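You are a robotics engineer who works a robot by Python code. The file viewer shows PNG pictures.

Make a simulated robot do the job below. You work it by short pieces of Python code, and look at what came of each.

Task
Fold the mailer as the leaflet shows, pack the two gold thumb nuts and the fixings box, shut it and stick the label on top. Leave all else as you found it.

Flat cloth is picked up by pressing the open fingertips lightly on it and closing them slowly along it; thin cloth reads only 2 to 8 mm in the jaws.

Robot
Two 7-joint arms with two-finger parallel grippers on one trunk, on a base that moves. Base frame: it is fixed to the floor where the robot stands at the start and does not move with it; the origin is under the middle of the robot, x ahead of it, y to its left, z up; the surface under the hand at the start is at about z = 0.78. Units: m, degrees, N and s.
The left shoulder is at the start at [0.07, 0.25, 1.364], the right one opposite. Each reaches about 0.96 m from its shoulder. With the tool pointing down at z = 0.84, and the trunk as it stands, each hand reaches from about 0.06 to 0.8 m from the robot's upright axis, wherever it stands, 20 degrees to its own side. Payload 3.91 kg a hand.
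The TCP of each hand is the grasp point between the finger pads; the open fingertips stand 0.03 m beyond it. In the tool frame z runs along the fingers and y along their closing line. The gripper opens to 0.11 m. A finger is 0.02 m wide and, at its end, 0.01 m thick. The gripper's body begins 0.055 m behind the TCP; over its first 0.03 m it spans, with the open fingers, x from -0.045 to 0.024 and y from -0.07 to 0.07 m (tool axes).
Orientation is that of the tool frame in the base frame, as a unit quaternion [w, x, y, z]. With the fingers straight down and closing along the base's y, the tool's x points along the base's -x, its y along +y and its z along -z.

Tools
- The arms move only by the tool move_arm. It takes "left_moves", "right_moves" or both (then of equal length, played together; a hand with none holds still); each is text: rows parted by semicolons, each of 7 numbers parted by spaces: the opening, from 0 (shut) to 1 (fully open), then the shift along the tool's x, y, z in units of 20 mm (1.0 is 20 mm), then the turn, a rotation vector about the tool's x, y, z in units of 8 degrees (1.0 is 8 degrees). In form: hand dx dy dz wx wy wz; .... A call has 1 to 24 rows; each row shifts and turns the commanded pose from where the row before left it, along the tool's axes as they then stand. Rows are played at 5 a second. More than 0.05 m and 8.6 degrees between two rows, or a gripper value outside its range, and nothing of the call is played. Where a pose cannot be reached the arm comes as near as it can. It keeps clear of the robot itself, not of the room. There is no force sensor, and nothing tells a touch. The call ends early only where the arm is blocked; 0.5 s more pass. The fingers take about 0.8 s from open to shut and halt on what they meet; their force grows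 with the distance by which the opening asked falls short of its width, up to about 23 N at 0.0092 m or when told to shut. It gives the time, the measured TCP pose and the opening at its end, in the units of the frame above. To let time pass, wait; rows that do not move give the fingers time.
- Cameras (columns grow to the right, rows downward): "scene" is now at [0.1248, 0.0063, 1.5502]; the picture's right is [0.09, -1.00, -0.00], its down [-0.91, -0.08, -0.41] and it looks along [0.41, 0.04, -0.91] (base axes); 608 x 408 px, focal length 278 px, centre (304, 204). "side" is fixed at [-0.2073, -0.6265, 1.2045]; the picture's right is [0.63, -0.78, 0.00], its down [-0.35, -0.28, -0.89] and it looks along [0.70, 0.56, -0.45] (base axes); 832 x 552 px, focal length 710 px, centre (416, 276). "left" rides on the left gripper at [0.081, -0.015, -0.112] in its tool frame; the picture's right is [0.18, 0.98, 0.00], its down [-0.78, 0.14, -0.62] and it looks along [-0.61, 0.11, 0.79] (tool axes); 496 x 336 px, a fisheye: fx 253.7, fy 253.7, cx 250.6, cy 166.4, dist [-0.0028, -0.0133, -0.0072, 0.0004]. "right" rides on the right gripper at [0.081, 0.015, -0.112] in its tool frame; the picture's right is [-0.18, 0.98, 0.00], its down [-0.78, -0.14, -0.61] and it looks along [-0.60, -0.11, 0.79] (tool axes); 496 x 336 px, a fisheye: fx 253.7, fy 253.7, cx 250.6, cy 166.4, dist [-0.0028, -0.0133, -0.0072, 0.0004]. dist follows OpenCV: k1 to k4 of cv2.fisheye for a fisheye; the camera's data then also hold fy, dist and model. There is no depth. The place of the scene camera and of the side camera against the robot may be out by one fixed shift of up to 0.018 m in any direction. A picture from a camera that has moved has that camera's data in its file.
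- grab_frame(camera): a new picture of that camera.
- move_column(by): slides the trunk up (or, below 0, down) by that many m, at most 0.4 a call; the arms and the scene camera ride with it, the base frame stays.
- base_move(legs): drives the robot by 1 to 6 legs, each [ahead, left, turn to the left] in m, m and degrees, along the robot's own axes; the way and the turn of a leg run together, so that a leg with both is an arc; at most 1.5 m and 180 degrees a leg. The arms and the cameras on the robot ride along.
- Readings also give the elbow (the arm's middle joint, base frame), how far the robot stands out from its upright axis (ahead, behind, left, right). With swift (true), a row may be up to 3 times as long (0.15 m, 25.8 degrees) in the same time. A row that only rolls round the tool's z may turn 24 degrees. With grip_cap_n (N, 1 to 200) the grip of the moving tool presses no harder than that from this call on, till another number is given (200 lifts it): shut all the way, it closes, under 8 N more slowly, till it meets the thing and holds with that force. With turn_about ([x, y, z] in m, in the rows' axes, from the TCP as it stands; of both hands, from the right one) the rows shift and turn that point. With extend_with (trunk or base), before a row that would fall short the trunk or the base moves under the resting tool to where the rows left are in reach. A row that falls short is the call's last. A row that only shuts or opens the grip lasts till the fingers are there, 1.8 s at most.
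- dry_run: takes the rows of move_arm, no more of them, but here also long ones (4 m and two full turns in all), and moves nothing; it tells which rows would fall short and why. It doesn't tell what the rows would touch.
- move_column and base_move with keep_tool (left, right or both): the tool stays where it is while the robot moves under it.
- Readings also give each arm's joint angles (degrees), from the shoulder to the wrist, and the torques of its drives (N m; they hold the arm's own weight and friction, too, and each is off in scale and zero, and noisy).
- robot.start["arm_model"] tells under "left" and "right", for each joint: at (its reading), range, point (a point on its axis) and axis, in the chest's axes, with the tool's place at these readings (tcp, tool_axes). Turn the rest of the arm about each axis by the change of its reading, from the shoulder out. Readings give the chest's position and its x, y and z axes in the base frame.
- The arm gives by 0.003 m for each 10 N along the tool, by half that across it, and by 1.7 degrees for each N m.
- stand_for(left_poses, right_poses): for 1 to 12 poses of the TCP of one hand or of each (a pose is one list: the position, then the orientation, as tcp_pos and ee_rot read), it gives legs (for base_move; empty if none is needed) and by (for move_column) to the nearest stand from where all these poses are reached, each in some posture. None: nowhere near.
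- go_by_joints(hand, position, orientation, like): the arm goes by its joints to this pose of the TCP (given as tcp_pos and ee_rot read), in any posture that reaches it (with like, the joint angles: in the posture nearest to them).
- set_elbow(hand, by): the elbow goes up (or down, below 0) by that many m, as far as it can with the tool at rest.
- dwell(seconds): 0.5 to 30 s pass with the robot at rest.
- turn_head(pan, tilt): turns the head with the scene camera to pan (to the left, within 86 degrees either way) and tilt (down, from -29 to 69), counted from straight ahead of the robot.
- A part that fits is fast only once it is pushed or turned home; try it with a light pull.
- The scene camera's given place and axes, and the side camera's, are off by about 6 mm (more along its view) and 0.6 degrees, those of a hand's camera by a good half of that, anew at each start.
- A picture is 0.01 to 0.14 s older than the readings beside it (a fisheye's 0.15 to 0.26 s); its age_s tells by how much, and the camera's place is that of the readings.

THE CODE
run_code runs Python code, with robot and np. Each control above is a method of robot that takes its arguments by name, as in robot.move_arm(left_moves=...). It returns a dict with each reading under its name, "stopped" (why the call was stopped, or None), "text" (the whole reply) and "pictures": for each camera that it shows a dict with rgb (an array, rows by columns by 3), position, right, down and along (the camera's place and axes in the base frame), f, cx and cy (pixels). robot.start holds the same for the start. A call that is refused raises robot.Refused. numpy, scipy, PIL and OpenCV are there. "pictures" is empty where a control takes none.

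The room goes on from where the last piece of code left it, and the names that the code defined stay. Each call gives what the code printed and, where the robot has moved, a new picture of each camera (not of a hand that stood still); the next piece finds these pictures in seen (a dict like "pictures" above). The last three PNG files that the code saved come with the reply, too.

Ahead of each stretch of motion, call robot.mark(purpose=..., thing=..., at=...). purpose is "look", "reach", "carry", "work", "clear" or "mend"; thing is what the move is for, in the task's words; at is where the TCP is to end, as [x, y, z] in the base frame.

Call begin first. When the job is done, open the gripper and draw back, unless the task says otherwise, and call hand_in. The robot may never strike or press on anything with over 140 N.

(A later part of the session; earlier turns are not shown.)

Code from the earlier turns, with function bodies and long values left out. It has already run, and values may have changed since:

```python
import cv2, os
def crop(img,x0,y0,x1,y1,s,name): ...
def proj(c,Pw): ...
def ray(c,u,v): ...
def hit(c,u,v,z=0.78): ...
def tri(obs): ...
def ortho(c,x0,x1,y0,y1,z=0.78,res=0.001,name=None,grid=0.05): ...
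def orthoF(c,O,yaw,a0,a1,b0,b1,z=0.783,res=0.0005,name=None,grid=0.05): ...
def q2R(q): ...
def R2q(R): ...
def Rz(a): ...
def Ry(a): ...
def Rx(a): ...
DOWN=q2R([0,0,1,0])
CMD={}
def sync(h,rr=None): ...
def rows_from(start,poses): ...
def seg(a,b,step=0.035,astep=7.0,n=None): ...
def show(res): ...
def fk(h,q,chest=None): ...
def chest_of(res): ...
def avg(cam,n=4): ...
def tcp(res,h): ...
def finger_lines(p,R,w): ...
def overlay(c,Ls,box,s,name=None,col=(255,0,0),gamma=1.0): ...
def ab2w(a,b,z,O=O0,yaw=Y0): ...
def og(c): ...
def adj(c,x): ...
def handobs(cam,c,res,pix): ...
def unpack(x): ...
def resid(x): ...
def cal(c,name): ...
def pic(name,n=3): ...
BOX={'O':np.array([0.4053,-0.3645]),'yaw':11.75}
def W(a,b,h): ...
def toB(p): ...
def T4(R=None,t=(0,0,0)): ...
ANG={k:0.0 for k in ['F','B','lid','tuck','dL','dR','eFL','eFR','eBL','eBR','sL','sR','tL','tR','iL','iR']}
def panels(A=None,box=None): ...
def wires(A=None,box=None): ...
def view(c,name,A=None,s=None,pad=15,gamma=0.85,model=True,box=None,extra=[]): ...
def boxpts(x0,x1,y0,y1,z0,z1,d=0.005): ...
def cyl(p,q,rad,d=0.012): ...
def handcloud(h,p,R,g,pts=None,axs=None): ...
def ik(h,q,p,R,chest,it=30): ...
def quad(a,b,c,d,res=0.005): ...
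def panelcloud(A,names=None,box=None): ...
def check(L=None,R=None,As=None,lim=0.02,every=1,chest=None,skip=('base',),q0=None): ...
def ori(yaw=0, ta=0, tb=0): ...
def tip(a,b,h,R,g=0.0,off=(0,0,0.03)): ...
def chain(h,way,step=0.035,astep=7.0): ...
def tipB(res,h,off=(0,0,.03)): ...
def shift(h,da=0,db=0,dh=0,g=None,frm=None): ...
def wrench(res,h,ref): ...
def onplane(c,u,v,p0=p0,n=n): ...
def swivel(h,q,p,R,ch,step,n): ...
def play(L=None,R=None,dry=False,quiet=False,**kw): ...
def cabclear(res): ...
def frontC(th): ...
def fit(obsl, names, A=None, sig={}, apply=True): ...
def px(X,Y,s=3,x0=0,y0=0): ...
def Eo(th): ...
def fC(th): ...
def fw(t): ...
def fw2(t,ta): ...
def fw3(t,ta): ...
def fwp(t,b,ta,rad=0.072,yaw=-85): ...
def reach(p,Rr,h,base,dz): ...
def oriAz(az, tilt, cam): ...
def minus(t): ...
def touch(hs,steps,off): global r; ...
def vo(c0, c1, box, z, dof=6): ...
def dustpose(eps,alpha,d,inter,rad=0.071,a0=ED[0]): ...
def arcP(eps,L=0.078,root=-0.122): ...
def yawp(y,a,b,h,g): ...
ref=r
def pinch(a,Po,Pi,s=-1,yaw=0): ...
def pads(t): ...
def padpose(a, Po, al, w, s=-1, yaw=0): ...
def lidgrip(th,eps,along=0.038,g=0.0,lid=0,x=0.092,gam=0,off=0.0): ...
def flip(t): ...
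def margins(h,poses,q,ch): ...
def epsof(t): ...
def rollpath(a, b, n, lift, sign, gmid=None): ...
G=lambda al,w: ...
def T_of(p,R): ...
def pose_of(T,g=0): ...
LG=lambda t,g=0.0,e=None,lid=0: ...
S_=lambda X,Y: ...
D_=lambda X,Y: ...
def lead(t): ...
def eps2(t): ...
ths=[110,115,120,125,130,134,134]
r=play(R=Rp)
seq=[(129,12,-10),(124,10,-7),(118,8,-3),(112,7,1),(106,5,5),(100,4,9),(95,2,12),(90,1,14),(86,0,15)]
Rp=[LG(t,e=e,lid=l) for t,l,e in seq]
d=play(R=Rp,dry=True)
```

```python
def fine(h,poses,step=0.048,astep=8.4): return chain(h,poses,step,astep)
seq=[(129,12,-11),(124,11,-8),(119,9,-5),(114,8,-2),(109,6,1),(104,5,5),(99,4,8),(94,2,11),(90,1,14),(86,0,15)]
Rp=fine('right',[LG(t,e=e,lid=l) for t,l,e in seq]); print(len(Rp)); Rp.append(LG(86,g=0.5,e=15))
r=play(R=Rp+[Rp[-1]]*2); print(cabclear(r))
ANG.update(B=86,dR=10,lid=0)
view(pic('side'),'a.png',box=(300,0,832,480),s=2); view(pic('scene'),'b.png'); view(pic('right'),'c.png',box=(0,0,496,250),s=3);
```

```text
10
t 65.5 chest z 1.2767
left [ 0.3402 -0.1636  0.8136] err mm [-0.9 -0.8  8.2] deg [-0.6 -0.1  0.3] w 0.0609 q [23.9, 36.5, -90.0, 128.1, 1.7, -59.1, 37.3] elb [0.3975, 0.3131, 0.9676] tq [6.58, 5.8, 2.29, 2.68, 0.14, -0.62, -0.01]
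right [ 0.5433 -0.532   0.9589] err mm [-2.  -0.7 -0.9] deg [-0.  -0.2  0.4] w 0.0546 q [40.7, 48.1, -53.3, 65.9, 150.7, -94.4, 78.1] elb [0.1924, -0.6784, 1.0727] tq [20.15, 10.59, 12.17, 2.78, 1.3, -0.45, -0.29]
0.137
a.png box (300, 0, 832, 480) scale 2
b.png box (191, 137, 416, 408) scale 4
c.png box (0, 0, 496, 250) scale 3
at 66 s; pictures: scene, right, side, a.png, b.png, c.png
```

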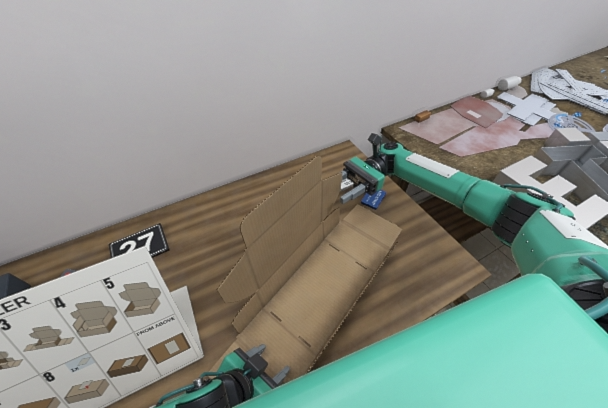

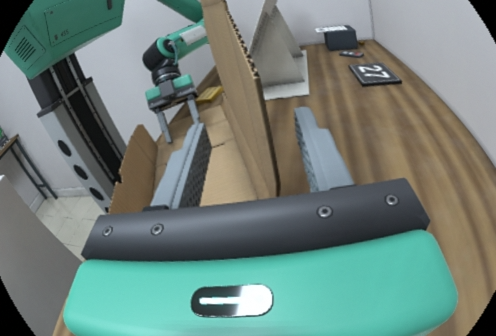

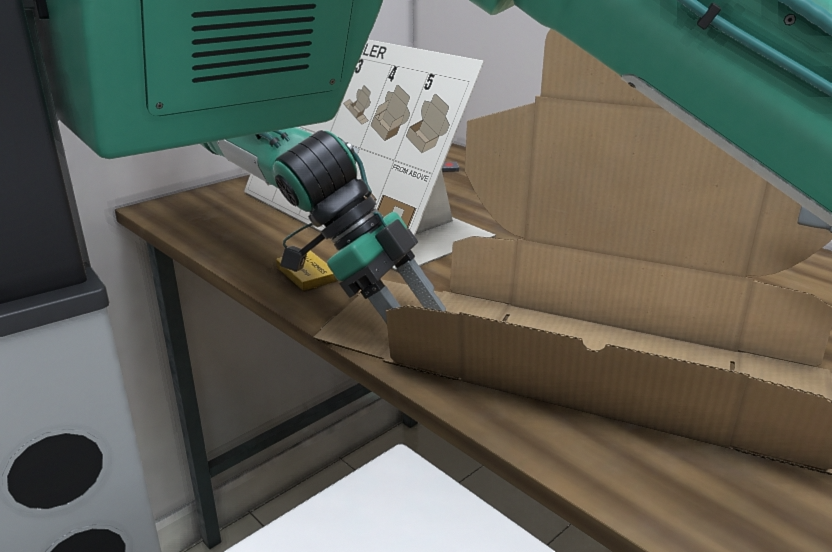

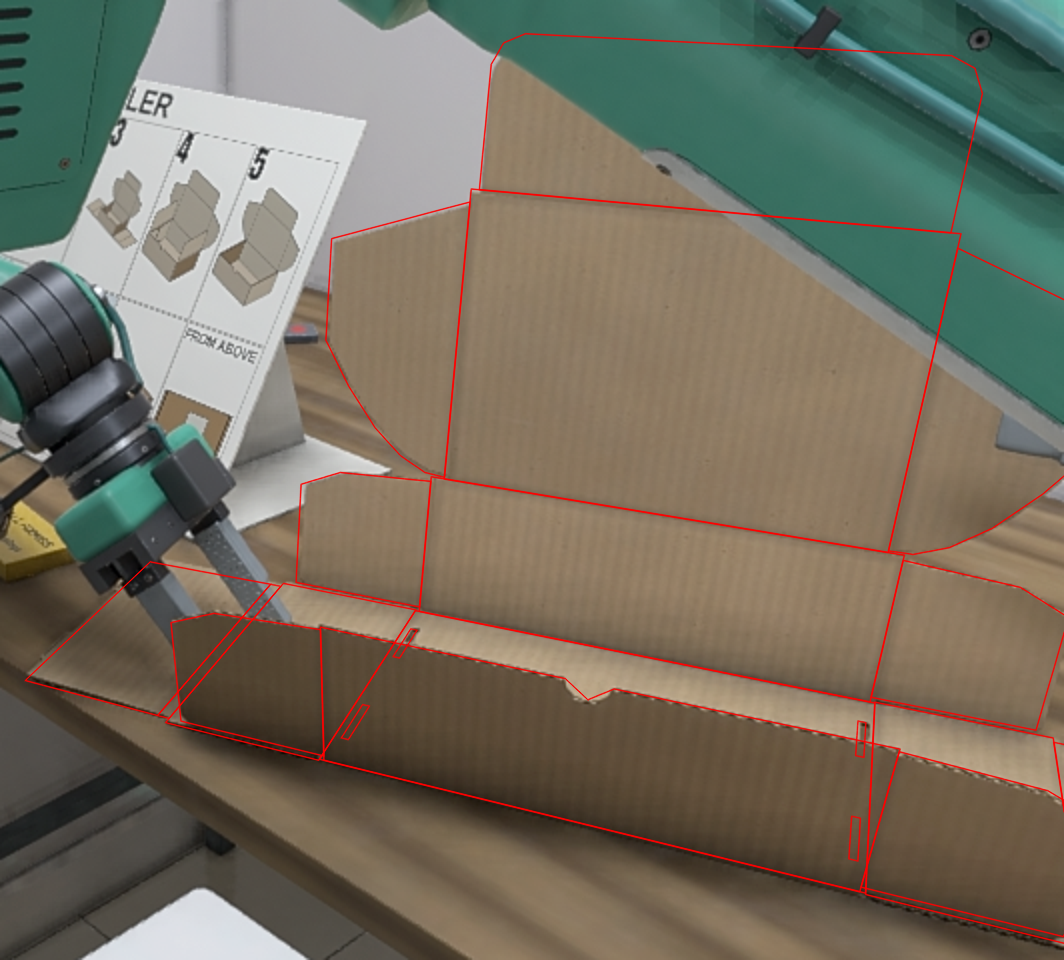

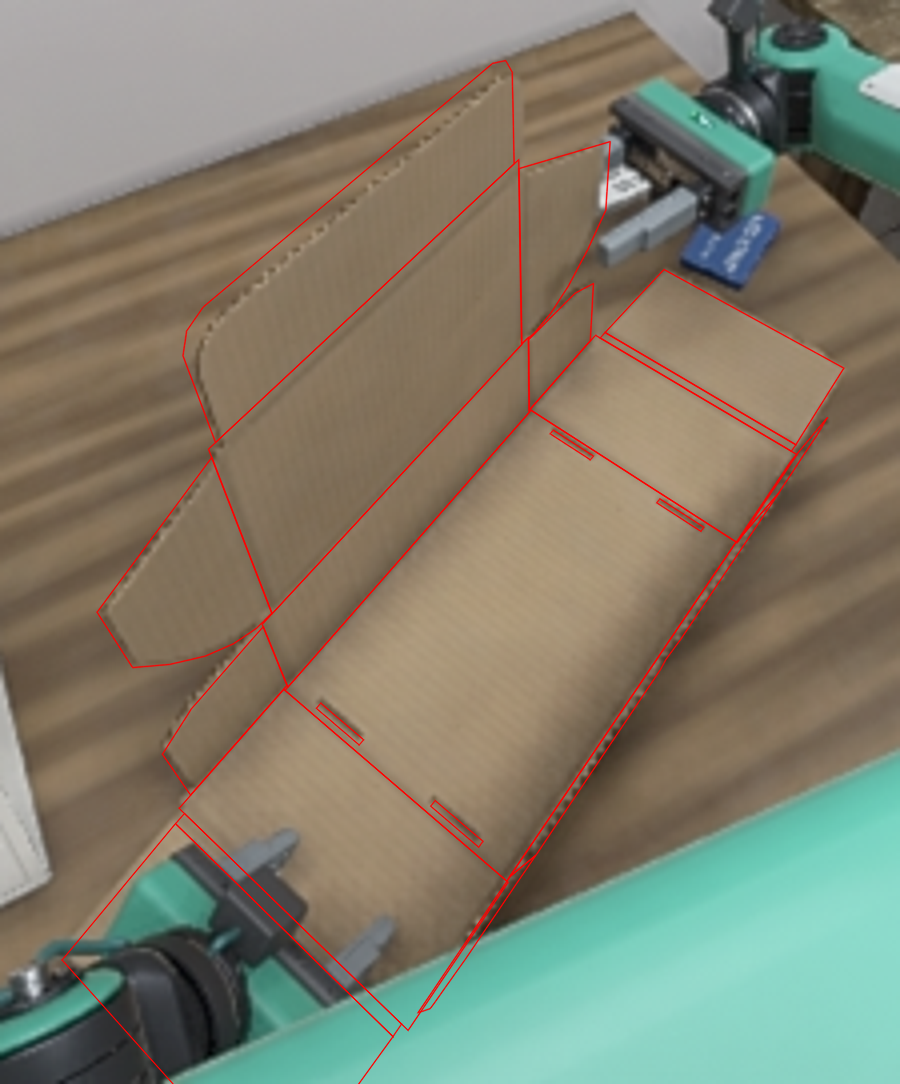

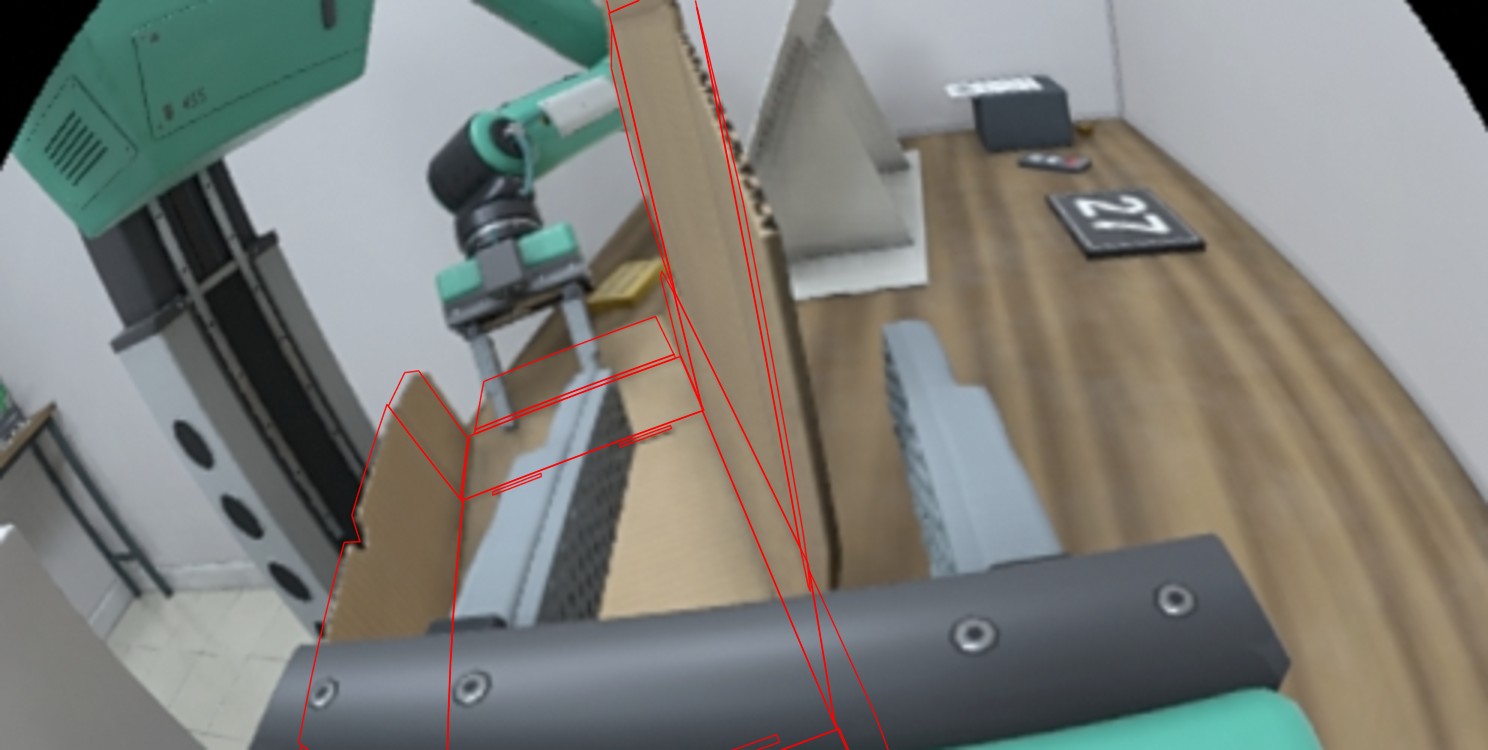

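```python
cS=pic('scene'); cD=pic('side')
S_=lambda X,Y: px(X,Y,4,191,137); D_=lambda X,Y: px(X,Y,2,300,0)
fit([(cS,'base',(.0457,-.1265),S_(574,443)),(cS,'base',(-.0457,-.1265),S_(683,513)),(cS,'base',(.0457,.1265),S_(345,719)),(cS,'base',(-.0457,.1265),S_(461,819)),(cS,'iR',(.085,-.0805),S_(845,368)),
     (cS,'lid',(.169,.122),S_(218,454)),(cS,'dL',(.079,-.134),S_(106,615)),(cS,'eBL',(.082,-.07),S_(162,748)),(cD,'eBL',(.082,-.07),D_(306,486)),(cD,'B',(.089,.122),D_(448,479)),(cD,'lid',(.169,.122),D_(472,193)),
     (cD,'iL',(.085,.0805),D_(31,680)),(cD,'F',(.0875,-.13),D_(324,627)),(cD,'F',(.0875,.13),D_(903,751)),(cS,'tuck',(.081,.101),S_(215,322))],['x','y','yaw','B','lid','F','tuck'])
ANG['dR']=3
def dirR(az,el,roll=0):
    # fingers point toward box azimuth az, el below the horizontal; roll 0: camera on the upper side
    return Rz(BOX['yaw']+az)*Ry(-(90-el))*Rz(180+roll)*DOWN
def fingpts(g):
    w=g*0.055
    return np.concatenate([boxpts(-.01,.01,s*w,s*(w+.01),.006,.03,.002) for s in (1,-1)]+[boxpts(-.011,.011,s*w,s*(w+.016),-.055,.006,.003) for s in (1,-1)])
def press(panel,A,xy,Rr,g=0.0,gap=0.0,ref=(0,0,.03),side=-1,only=None):
    pn=panels(A); M=pn['M'+panel]; Mi=np.linalg.inv(M)
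    poly=(Mi@np.c_[pn[panel],np.ones(len(pn[panel]))].T).T[:,:2].astype(np.float32)
    p=(M@[xy[0],xy[1],0,1])[:3]-Rr.apply(ref); F=fingpts(g)
    if only: F=F[np.sign(F[:,1]+1e-9*only)==only]
    X=(Mi@np.c_[p+Rr.apply(F),np.ones(len(F))].T).T
    m=np.zeros((800,800),np.uint8); cv2.fillPoly(m,[np.round(poly*1000+400).astype(np.int32)],1)
    gi=np.clip(np.round(X[:,:2]*1000+400).astype(int),0,799); ins=m[gi[:,1],gi[:,0]]>0
    if side<0: d=-(0.0035+gap)-X[ins,2].max()
    else: d=-0.001+gap-X[ins,2].min()
    return [p+M[:3,2]*d,Rr,g]
def earpath(name,ysign,eps,az,el,rho=0.06,hy=0.054,roll=0):
    return [press(name,{name:e},(rho,ysign*hy),dirR(a,l,roll),gap=gp) for (e,gp),a,l in zip(eps,az,el)]
epsB=[(0,0.006),(12,0),(28,0),(45,0),(62,0),(80,0),(97,0),(113,0),(128,0),(141,0),(143,0)]
E=np.array([e for e,_ in epsB])
BR=earpath('eBR',1,epsB,np.interp(E,[0,40,140],[88,80,55]),np.interp(E,[0,40,140],[42,45,62]))
back=[press('eBR',{'eBR':e},(0.06,0.054),dirR(a,l)) for e,a,l in ((120,60,62),(98,66,62),(78,72,62))]
out=[CMD['right'][0]+CMD['right'][1].apply([0,0,-0.05]),CMD['right'][1],0.4]
pre=fine('right',[out,shift('right',db=-0.03,dh=0.015,frm=BR[0]),BR[0]])
Rp=pre+fine(pre[-1],BR[1:]+back); print(len(pre),len(Rp))
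check(None,pre,lim=0.015,skip=('base','sL','tL','iL'))
check(None,pre+BR[1:]+back,As=[{}]*len(pre)+[{'eBR':e} for e in list(E[1:])+[120,98,85]],lim=0.02,skip=('base','sL','tL','iL'))
print(*margins('right',Rp,r['right_joint angles'],chest_of(r)))
```

```text
{'x': np.float64(0.2), 'y': np.float64(-2.1), 'yaw': np.float64(-0.2), 'B': np.float64(-1.0), 'lid': np.float64(3.7), 'F': np.float64(-0.0), 'tuck': np.float64(-2.6)} res [-0.1 -0.  -0.3  0.  -0.8  0.4 -0.8  0.3  0.3 -0.3  0.9 -0.4  0.3 -0.3
  0.3  0.1 -0.5 -1.2  0.2 -0.4  0.  -1.1 -1.5  0.1 -0.3  0.1  0.4 -0.2
  0.8 -2.9]
{'O': array([ 0.41390243, -0.3704608 ]), 'yaw': np.float64(15.613322763627435)} {'F': 82, 'B': 85, 'lid': 4, 'tuck': -3, 'dR': 10}
9 22
left q [ 24.  36. -90. 126.   3. -58.  37.] elbow [0.398 0.309 0.973]
right q [ 54.  41. -68.  57. 115. -89.  68.] elbow [ 0.266 -0.656  1.096]
right fing - dR 13mm@0; right fing - eBR 9mm@8
left q [ 24.  36. -90. 126.   3. -58.  37.] elbow [0.398 0.309 0.973]
right q [ 49.  61. -72.  97.  97. -65. 103.] elbow [ 0.149 -0.723  1.144]
right fing - dR 13mm@0; right fing - eBR 3mm@9; right cam - dR 7mm@11; right body - dR 4mm@18; right cam - lid 4mm@18; right cam - tuck 13mm@18
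[109.  63.  74.  35.  14.  12.  39.] 0.0 [ 49.  61. -72.  97.  97. -65. 103.] {'fing': np.float64(0.056), 'body': np.float64(0.115), 'cam': np.float64(0.211), 'arm': np.float64(0.184)}
at 66 s; pictures: none, as the robot has not moved
```

```python
def earplan(name,s,back):
    # s: -1 right, +1 left
    ys={'eBR':1,'eBL':-1,'eFL':1,'eFR':-1}[name]
    Es=[0,12,28,45,62,80,97,113,128,140,143,120,98,76]; out=[]; As=[]
    for k,e in enumerate(Es):
        ee=e if k<11 else 143
        if back: Rr=ori(0,ta=np.interp(ee,[0,40,140],[0,0,10]),tb=-s*np.interp(ee,[0,40,140],[48,44,18]))
        else: Rr=ori(0,ta=np.interp(ee,[0,90,140],[0,0,-6]),tb=-s*np.interp(ee,[0,140],[15,15]))
        out.append(press(name,{name:e},(0.06,ys*0.054),Rr,gap=0.007 if k==0 else 0)); As.append({name:max(e,86) if k>10 else e})
    return out,As
BR,AB=earplan('eBR',-1,True); FR,AF=earplan('eFR',-1,False)
pre=fine('right',[out]); pre+=rollpath(pre[-1],shift('right',db=-0.03,dh=0.02,frm=BR[0]),8,[0,-0.015,0.01],0)+[BR[0]]
SK=('base','sL','tL','iL')
check(None,pre,lim=0.015,skip=SK)
q=check(None,pre+BR[1:],As=[{}]*len(pre)+AB[1:],lim=0.02,skip=SK)
tr=chain(BR[-1],[shift('right',da=-0.07,db=-0.05,dh=0.055,frm=BR[-1]),shift('right',da=-0.005,dh=0.045,frm=FR[0]),FR[0]],0.045,8)
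check(None,tr+FR[1:],As=[{'eBR':86}]*len(tr)+[{**a,'eBR':86} for a in AF[1:]],lim=0.02,skip=SK,q0=q)
print(*margins('right',pre+BR[1:]+tr+FR[1:],r['right_joint angles'],chest_of(r)))
print([tipB({'right_tcp_pos':t[0],'right_ee_rot':R2q(t[1])},'right').round(3) for t in BR])
```

```text
left q [ 24.  36. -90. 126.   3. -58.  37.] elbow [0.398 0.309 0.973]
right q [ 49.  38. -56.  56. 106. -95. -22.] elbow [ 0.262 -0.644  1.073]
right fing - dR 13mm@0; right fing - eBR 10mm@10; right body - dR 6mm@10
left q [ 24.  36. -90. 126.   3. -58.  37.] elbow [0.398 0.309 0.973]
right q [ 39.  59. -58. 102.  81. -70.   1.] elbow [ 0.133 -0.714  1.114]
right fing - dR 13mm@0; right fing - eBR 4mm@22; right body - dR 2mm@12
left q [ 24.  36. -90. 126.   3. -58.  37.] elbow [0.398 0.309 0.973]
right q [ 39.  63. -61. 106.  81. -84.   8.] elbow [ 0.119 -0.722  1.129]
right fing - eFR 3mm@11
[96. 61. 85. 28. 14. 10. 95.] 0.0001 [ 39.  63. -61. 106.  81. -84.   8.] {'fing': np.float64(0.06), 'body': np.float64(0.123), 'cam': np.float64(0.198), 'arm': np.float64(0.211)}
[array([ 0.114, -0.19 ,  0.052]), array([ 0.094, -0.192,  0.054]), array([ 0.077, -0.191,  0.055]), array([ 0.06 , -0.184,  0.056]), array([ 0.046, -0.172,  0.058]), array([ 0.035, -0.154,  0.059]), array([ 0.03 , -0.136,  0.059]), array([ 0.03 , -0.121,  0.059]), array([ 0.034, -0.106,  0.059]), array([ 0.04 , -0.095,  0.058]), array([ 0.042, -0.092,  0.058]), array([ 0.031, -0.114,  0.059]), array([ 0.03 , -0.136,  0.059]), array([ 0.037, -0.159,  0.059])]
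at 66 s; pictures: none, as the robot has not moved
```

```python
def earplan(name,s,back):
    ys={'eBR':1,'eBL':-1,'eFL':1,'eFR':-1}[name]
    Es=[0,12,28,45,62,80,97,113,128,140,144,120,98,76]; out=[]; As=[]
    for k,e in enumerate(Es):
        ee=e if k<11 else 144
        if back: Rr=ori(0,ta=np.interp(ee,[0,20,140],[0,2,10]),tb=-s*np.interp(ee,[0,28,140],[54,51,18]))
        else: Rr=ori(0,ta=np.interp(ee,[0,90,140],[0,0,-6]),tb=-s*15)
        out.append(press(name,{name:e},(0.064,ys*0.052),Rr,gap=0.006 if k==0 else 0)); As.append({name:max(e,86) if k>10 else e})
    return out,As
BR,AB=earplan('eBR',-1,True); FR,AF=earplan('eFR',-1,False)
pre=fine('right',[out]); pre+=rollpath(pre[-1],shift('right',db=-0.03,dh=0.02,frm=BR[0]),8,[0,-0.015,0.01],0)+[BR[0]]
q=check(None,pre+BR[1:],As=[{}]*len(pre)+AB[1:],lim=0.02,skip=SK)
print(*margins('right',pre+BR[1:],r['right_joint angles'],chest_of(r)))
Rp=fine('right',pre); print(len(Rp)); d=play(R=Rp,dry=True)
```

```text
left q [ 24.  36. -90. 126.   3. -58.  37.] elbow [0.398 0.309 0.973]
right q [ 38.  60. -58. 102.  81. -70.   1.] elbow [ 0.129 -0.714  1.113]
right fing - dR 13mm@0; right fing - eBR 4mm@11; right body - dR 2mm@13
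[102.  59.  87.  34.  14.   8.  95.] 0.0001 [ 38.  60. -58. 102.  81. -70.   1.] {'fing': np.float64(0.055), 'body': np.float64(0.114), 'cam': np.float64(0.163), 'arm': np.float64(0.199)}
19
every row is in reach
at 66 s; pictures: scene, side
```

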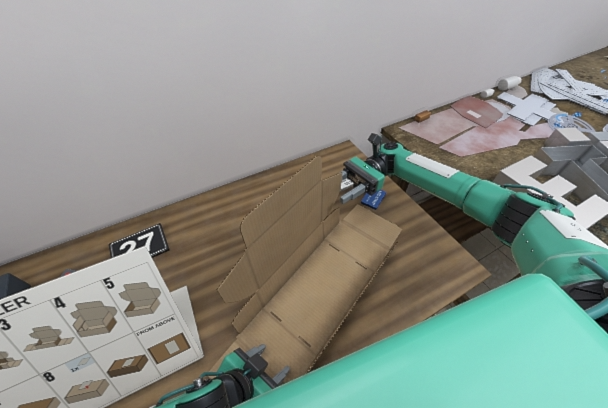

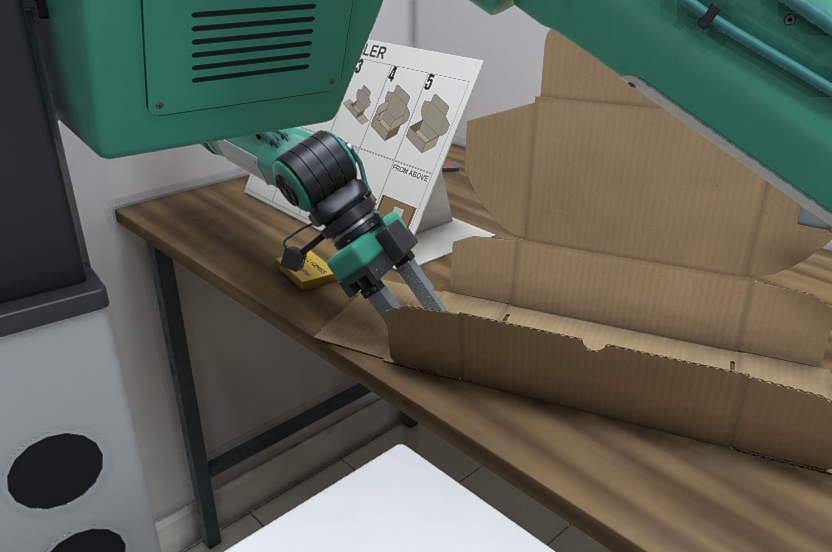

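```python
def earplan(name,s,back):
    ys={'eBR':1,'eBL':-1,'eFL':1,'eFR':-1}[name]
    Es=[0,12,28,45,62,80,97,113,128,140,144,120,98,76]; out=[]; As=[]
    for k,e in enumerate(Es):
        ee=e if k<11 else 144
        if back: Rr=ori(0,ta=np.interp(ee,[0,12,45,62,140],[0,2,14,16,12]),tb=-s*np.interp(ee,[0,45,140],[54,52,18]))
        else: Rr=ori(0,ta=np.interp(ee,[0,90,140],[0,0,-6]),tb=-s*15)
        out.append(press(name,{name:e},(0.064,ys*0.052),Rr,gap=0.006 if k==0 else 0)); As.append({name:max(e,86) if k>10 else e})
    return out,As
BR,AB=earplan('eBR',-1,True)
q=check(None,pre+BR[1:],As=[{}]*len(pre)+AB[1:],lim=0.025,skip=SK)
robot.mark(purpose="reach",thing="mailer back right tab",at=list(BR[0][0]))
r=play(R=pre,swift=True)
view(pic('right'),'a.png',box=(0,0,496,250),s=3); view(pic('scene'),'b.png');
```

```text
left q [ 24.  36. -90. 126.   3. -58.  37.] elbow [0.398 0.309 0.973]
right q [ 36.  60. -56. 103.  81. -68.  -0.] elbow [ 0.121 -0.714  1.111]
right fing - dR 13mm@0; right fing - eBR 4mm@11; right body - dR 19mm@12
t 68.2 chest z 1.277
left [ 0.3402 -0.1636  0.8135] err mm [-0.9 -0.8  8.1] deg [-0.7  0.   0.2] w 0.0609 q [23.9, 36.5, -90.1, 127.9, 1.6, -58.9, 37.4] elb [0.3983, 0.3106, 0.9724] tq [6.69, 6.52, 2.11, 2.95, 0.31, -0.63, -0.08]
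right [ 0.5815 -0.5499  0.849 ] err mm [ 0.   0.4 -2.1] deg [-0.   0.1 -0.1] w 0.0001 q [49.0, 36.8, -56.0, 50.6, 110.2, -98.4, -25.7] elb [0.268, -0.6373, 1.0701] tq [23.59, 9.3, 10.99, 2.87, 1.17, -0.47, -0.23]
a.png box (0, 0, 496, 250) scale 3
b.png box (192, 138, 417, 408) scale 4
at 68 s; pictures: scene, right, side, a.png, b.png
```

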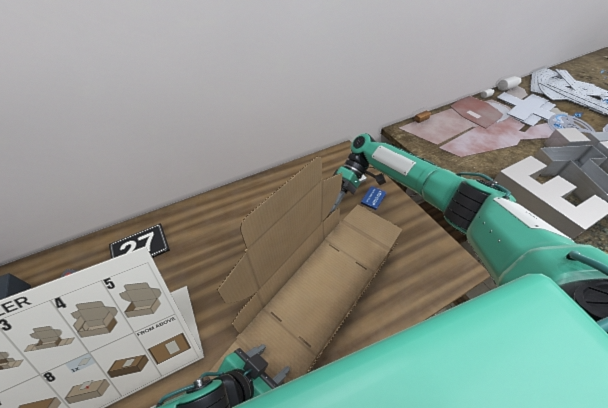

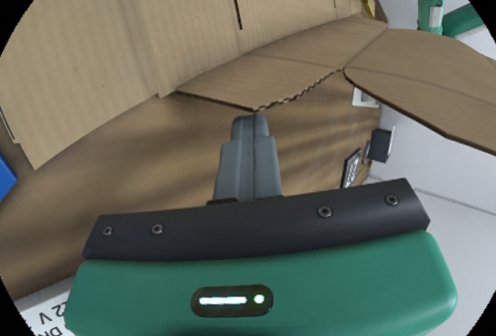

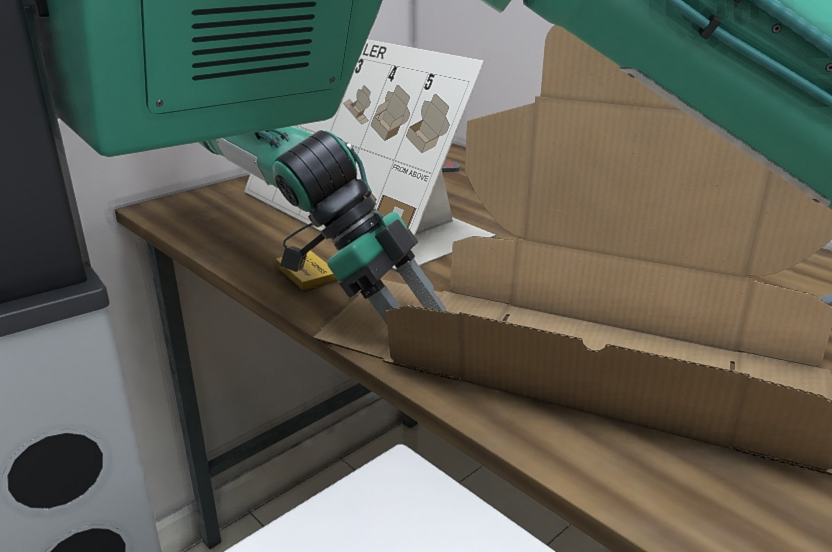

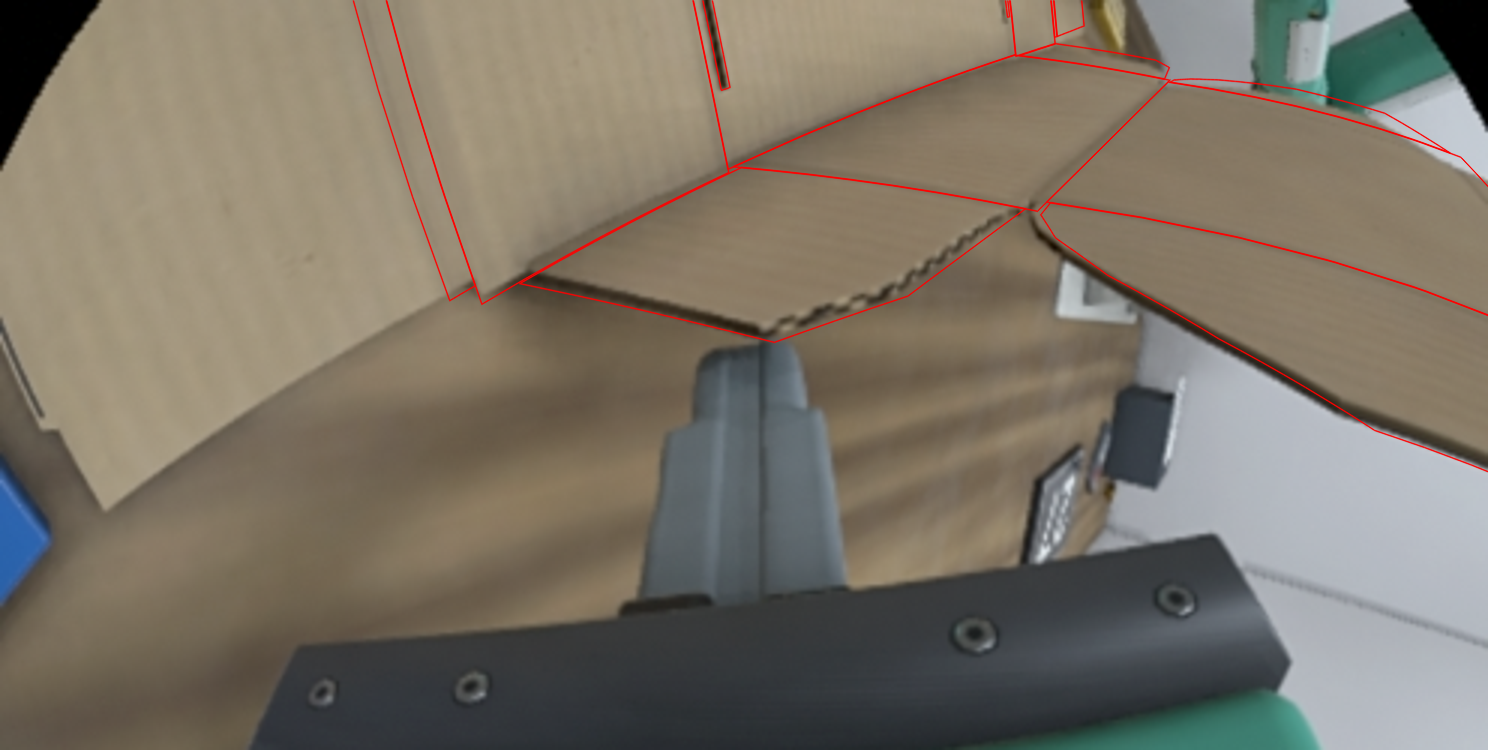

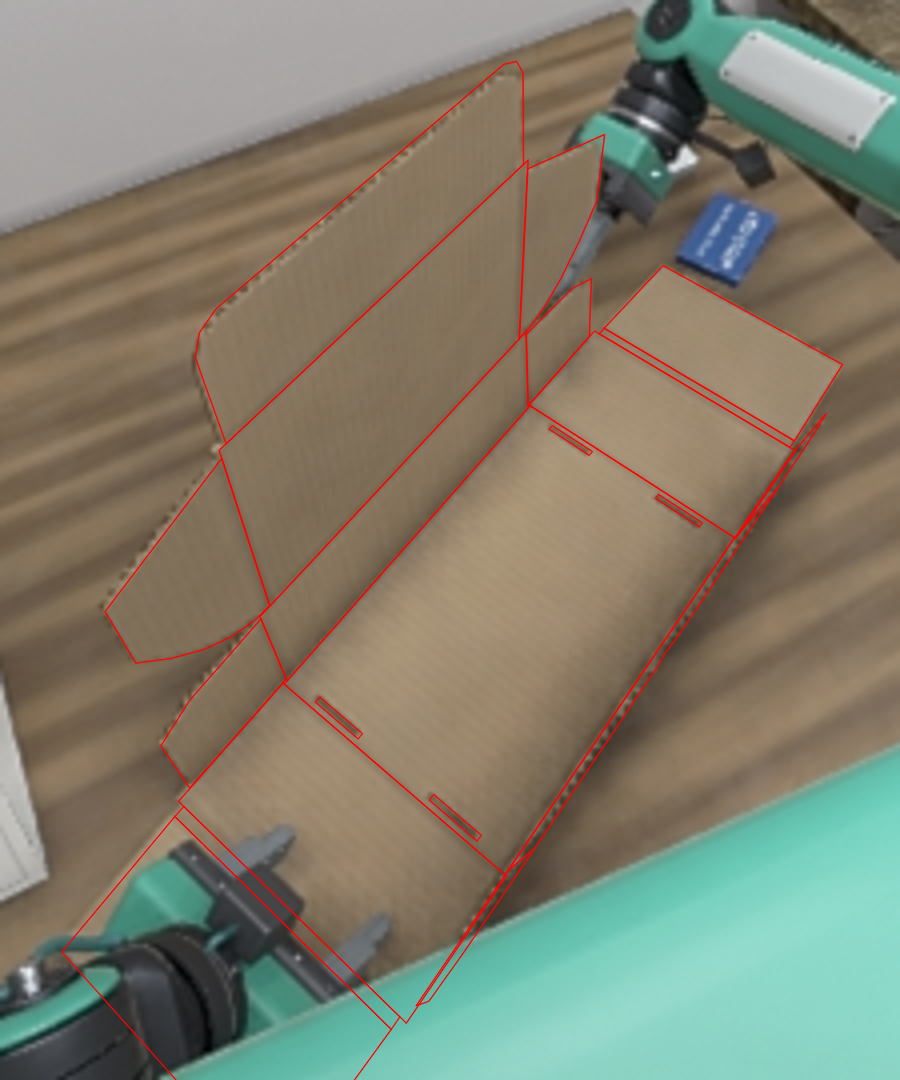

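```python
Rp=fine('right',BR[1:11]+[BR[10]])
robot.mark(purpose="work",thing="mailer back right tab",at=list(BR[-1][0]))
r=play(R=Rp); ANG['eBR']=144
view(pic('right'),'a.png',box=(0,0,496,250),s=3); view(pic('scene'),'b.png'); view(pic('side'),'c.png',box=(500,200,832,500),s=3);
```

```text
t 70.4 chest z 1.2765
left [ 0.3404 -0.164   0.8135] err mm [-0.7 -1.2  8.1] deg [-0.5 -0.  -0. ] w 0.0609 q [24.1, 36.6, -90.1, 127.9, 1.9, -58.8, 37.1] elb [0.3984, 0.3101, 0.9735] tq [6.07, 5.78, 2.1, 3.0, 0.35, -0.43, 0.08]
right [ 0.4729 -0.4607  0.8696] err mm [-0.4 -6.2  1.9] deg [-0.2 -0.3 -0.4] w 0.0001 q [34.8, 57.8, -57.7, 111.6, 73.4, -68.0, 11.7] elb [0.1297, -0.7051, 1.0963] tq [13.42, 6.56, 10.57, 5.88, 1.68, 0.42, -0.18]
a.png box (0, 0, 496, 250) scale 3
b.png box (191, 138, 417, 408) scale 4
c.png box (500, 200, 832, 500) scale 3
at 70 s; pictures: scene, right, side, a.png, b.png, c.png
```

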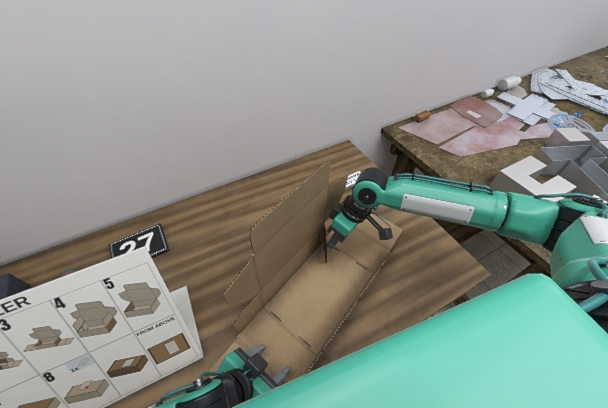

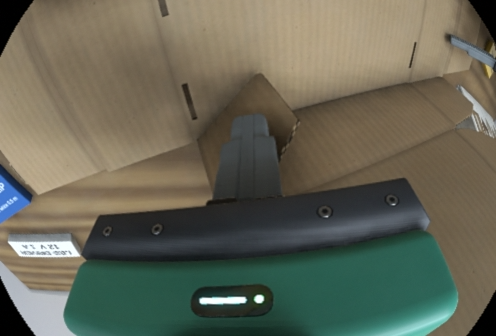

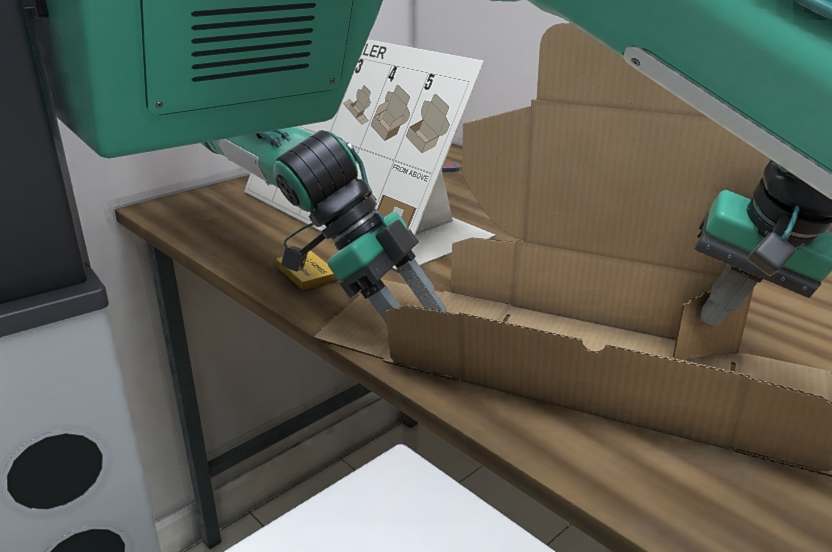

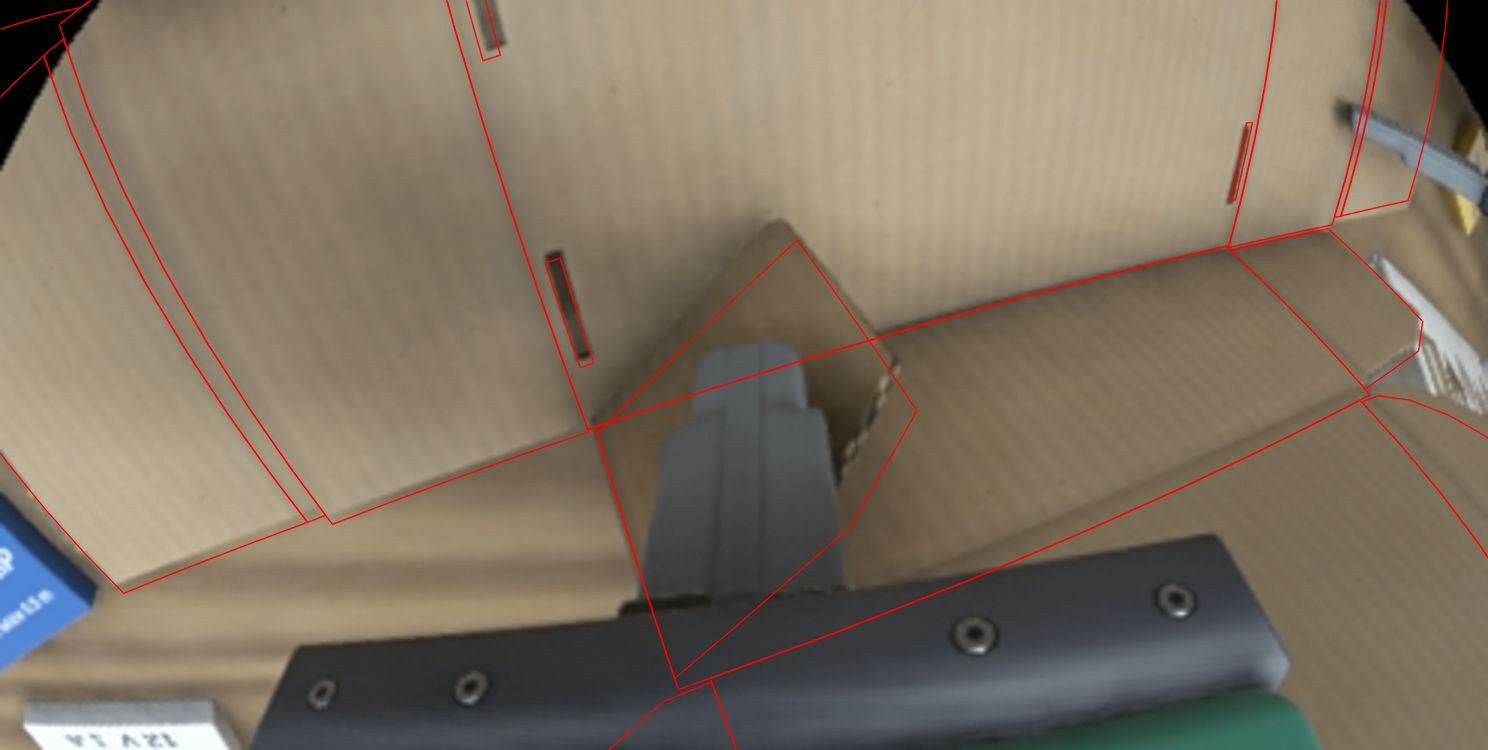

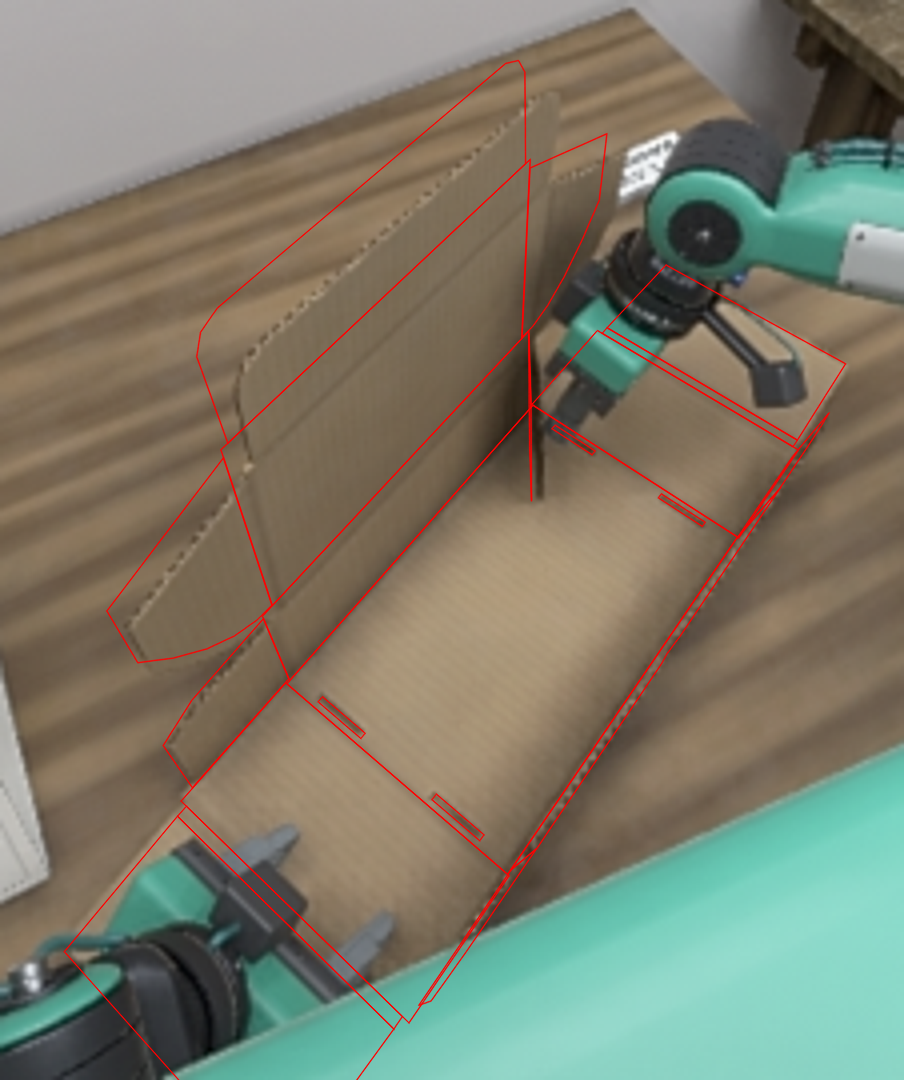

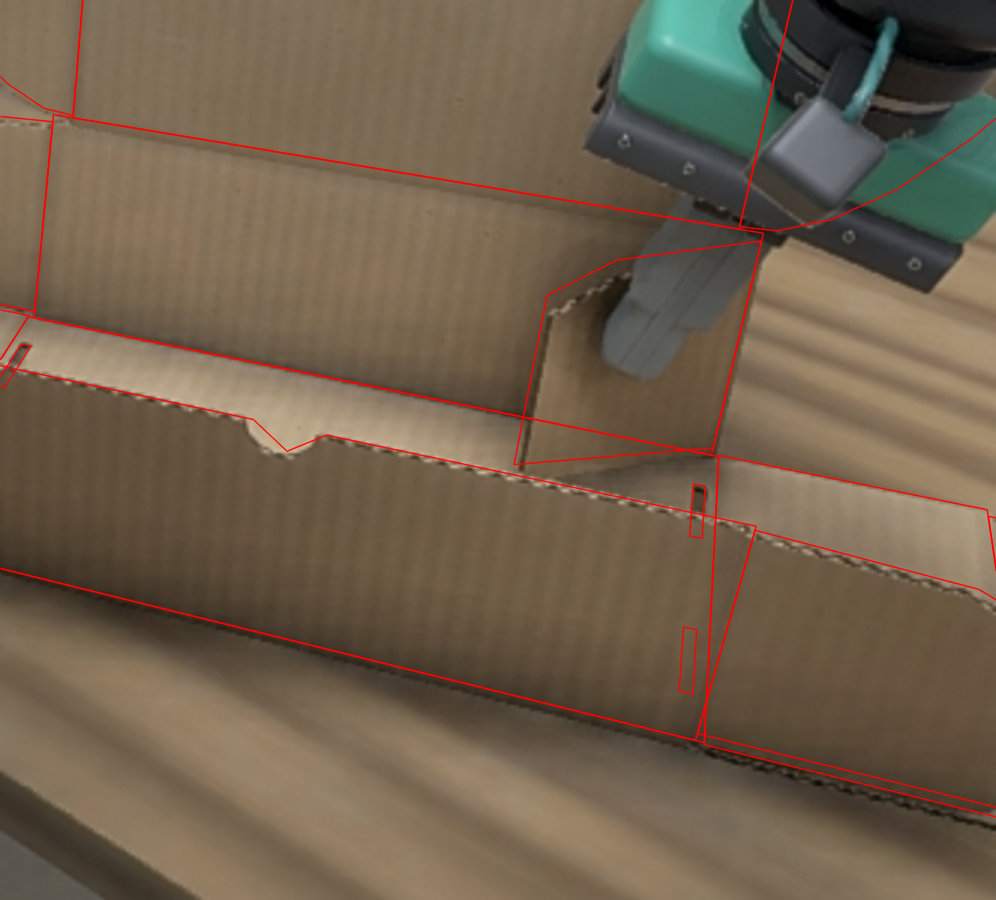

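```python
FR,AF=earplan('eFR',-1,False)
tr=chain(BR[-1],[shift('right',da=-0.07,db=-0.045,dh=0.055,frm=BR[-1]),shift('right',da=-0.005,dh=0.045,frm=FR[0]),FR[0]],0.045,8)
Rp=fine('right',BR[11:]+tr)
ANG['eBR']=86
check(None,Rp[3:],lim=0.03,skip=SK)
robot.mark(purpose="reach",thing="mailer front right tab",at=list(FR[0][0]))
r=play(R=Rp); print(cabclear(r))
view(pic('right'),'a.png',box=(0,0,496,250),s=3); view(pic('scene'),'b.png');
```

```text
left q [ 24.  37. -90. 127.   2. -58.  37.] elbow [0.398 0.309 0.974]
right q [ 28.  77. -58. 111.  84. -68.  -2.] elbow [ 0.039 -0.741  1.186]
left fing - eFL 29mm@0; left body - eFL 26mm@0; right fing - eFR 9mm@6
t 73.0 chest z 1.2754
left [ 0.3403 -0.1639  0.8135] err mm [-0.8 -1.1  8.1] deg [-0.5 -0.1 -0.1] w 0.0609 q [24.1, 36.6, -90.1, 127.9, 1.9, -58.7, 37.1] elb [0.3984, 0.3101, 0.9735] tq [6.31, 5.43, 1.91, 2.61, 0.31, -0.57, 0.08]
right [ 0.3555 -0.5972  0.8603] err mm [ 1.4 -0.5 -0.1] deg [0.1 0.  0.2] w 0.0001 q [26.6, 76.7, -55.7, 111.0, 83.5, -68.5, -2.2] elb [0.0364, -0.738, 1.1837] tq [12.38, 17.1, 11.8, 1.68, 0.68, -0.27, -0.15]
0.167
a.png box (0, 0, 496, 250) scale 3
b.png box (192, 137, 417, 408) scale 4
at 73 s; pictures: scene, right, side, a.png, b.png
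```

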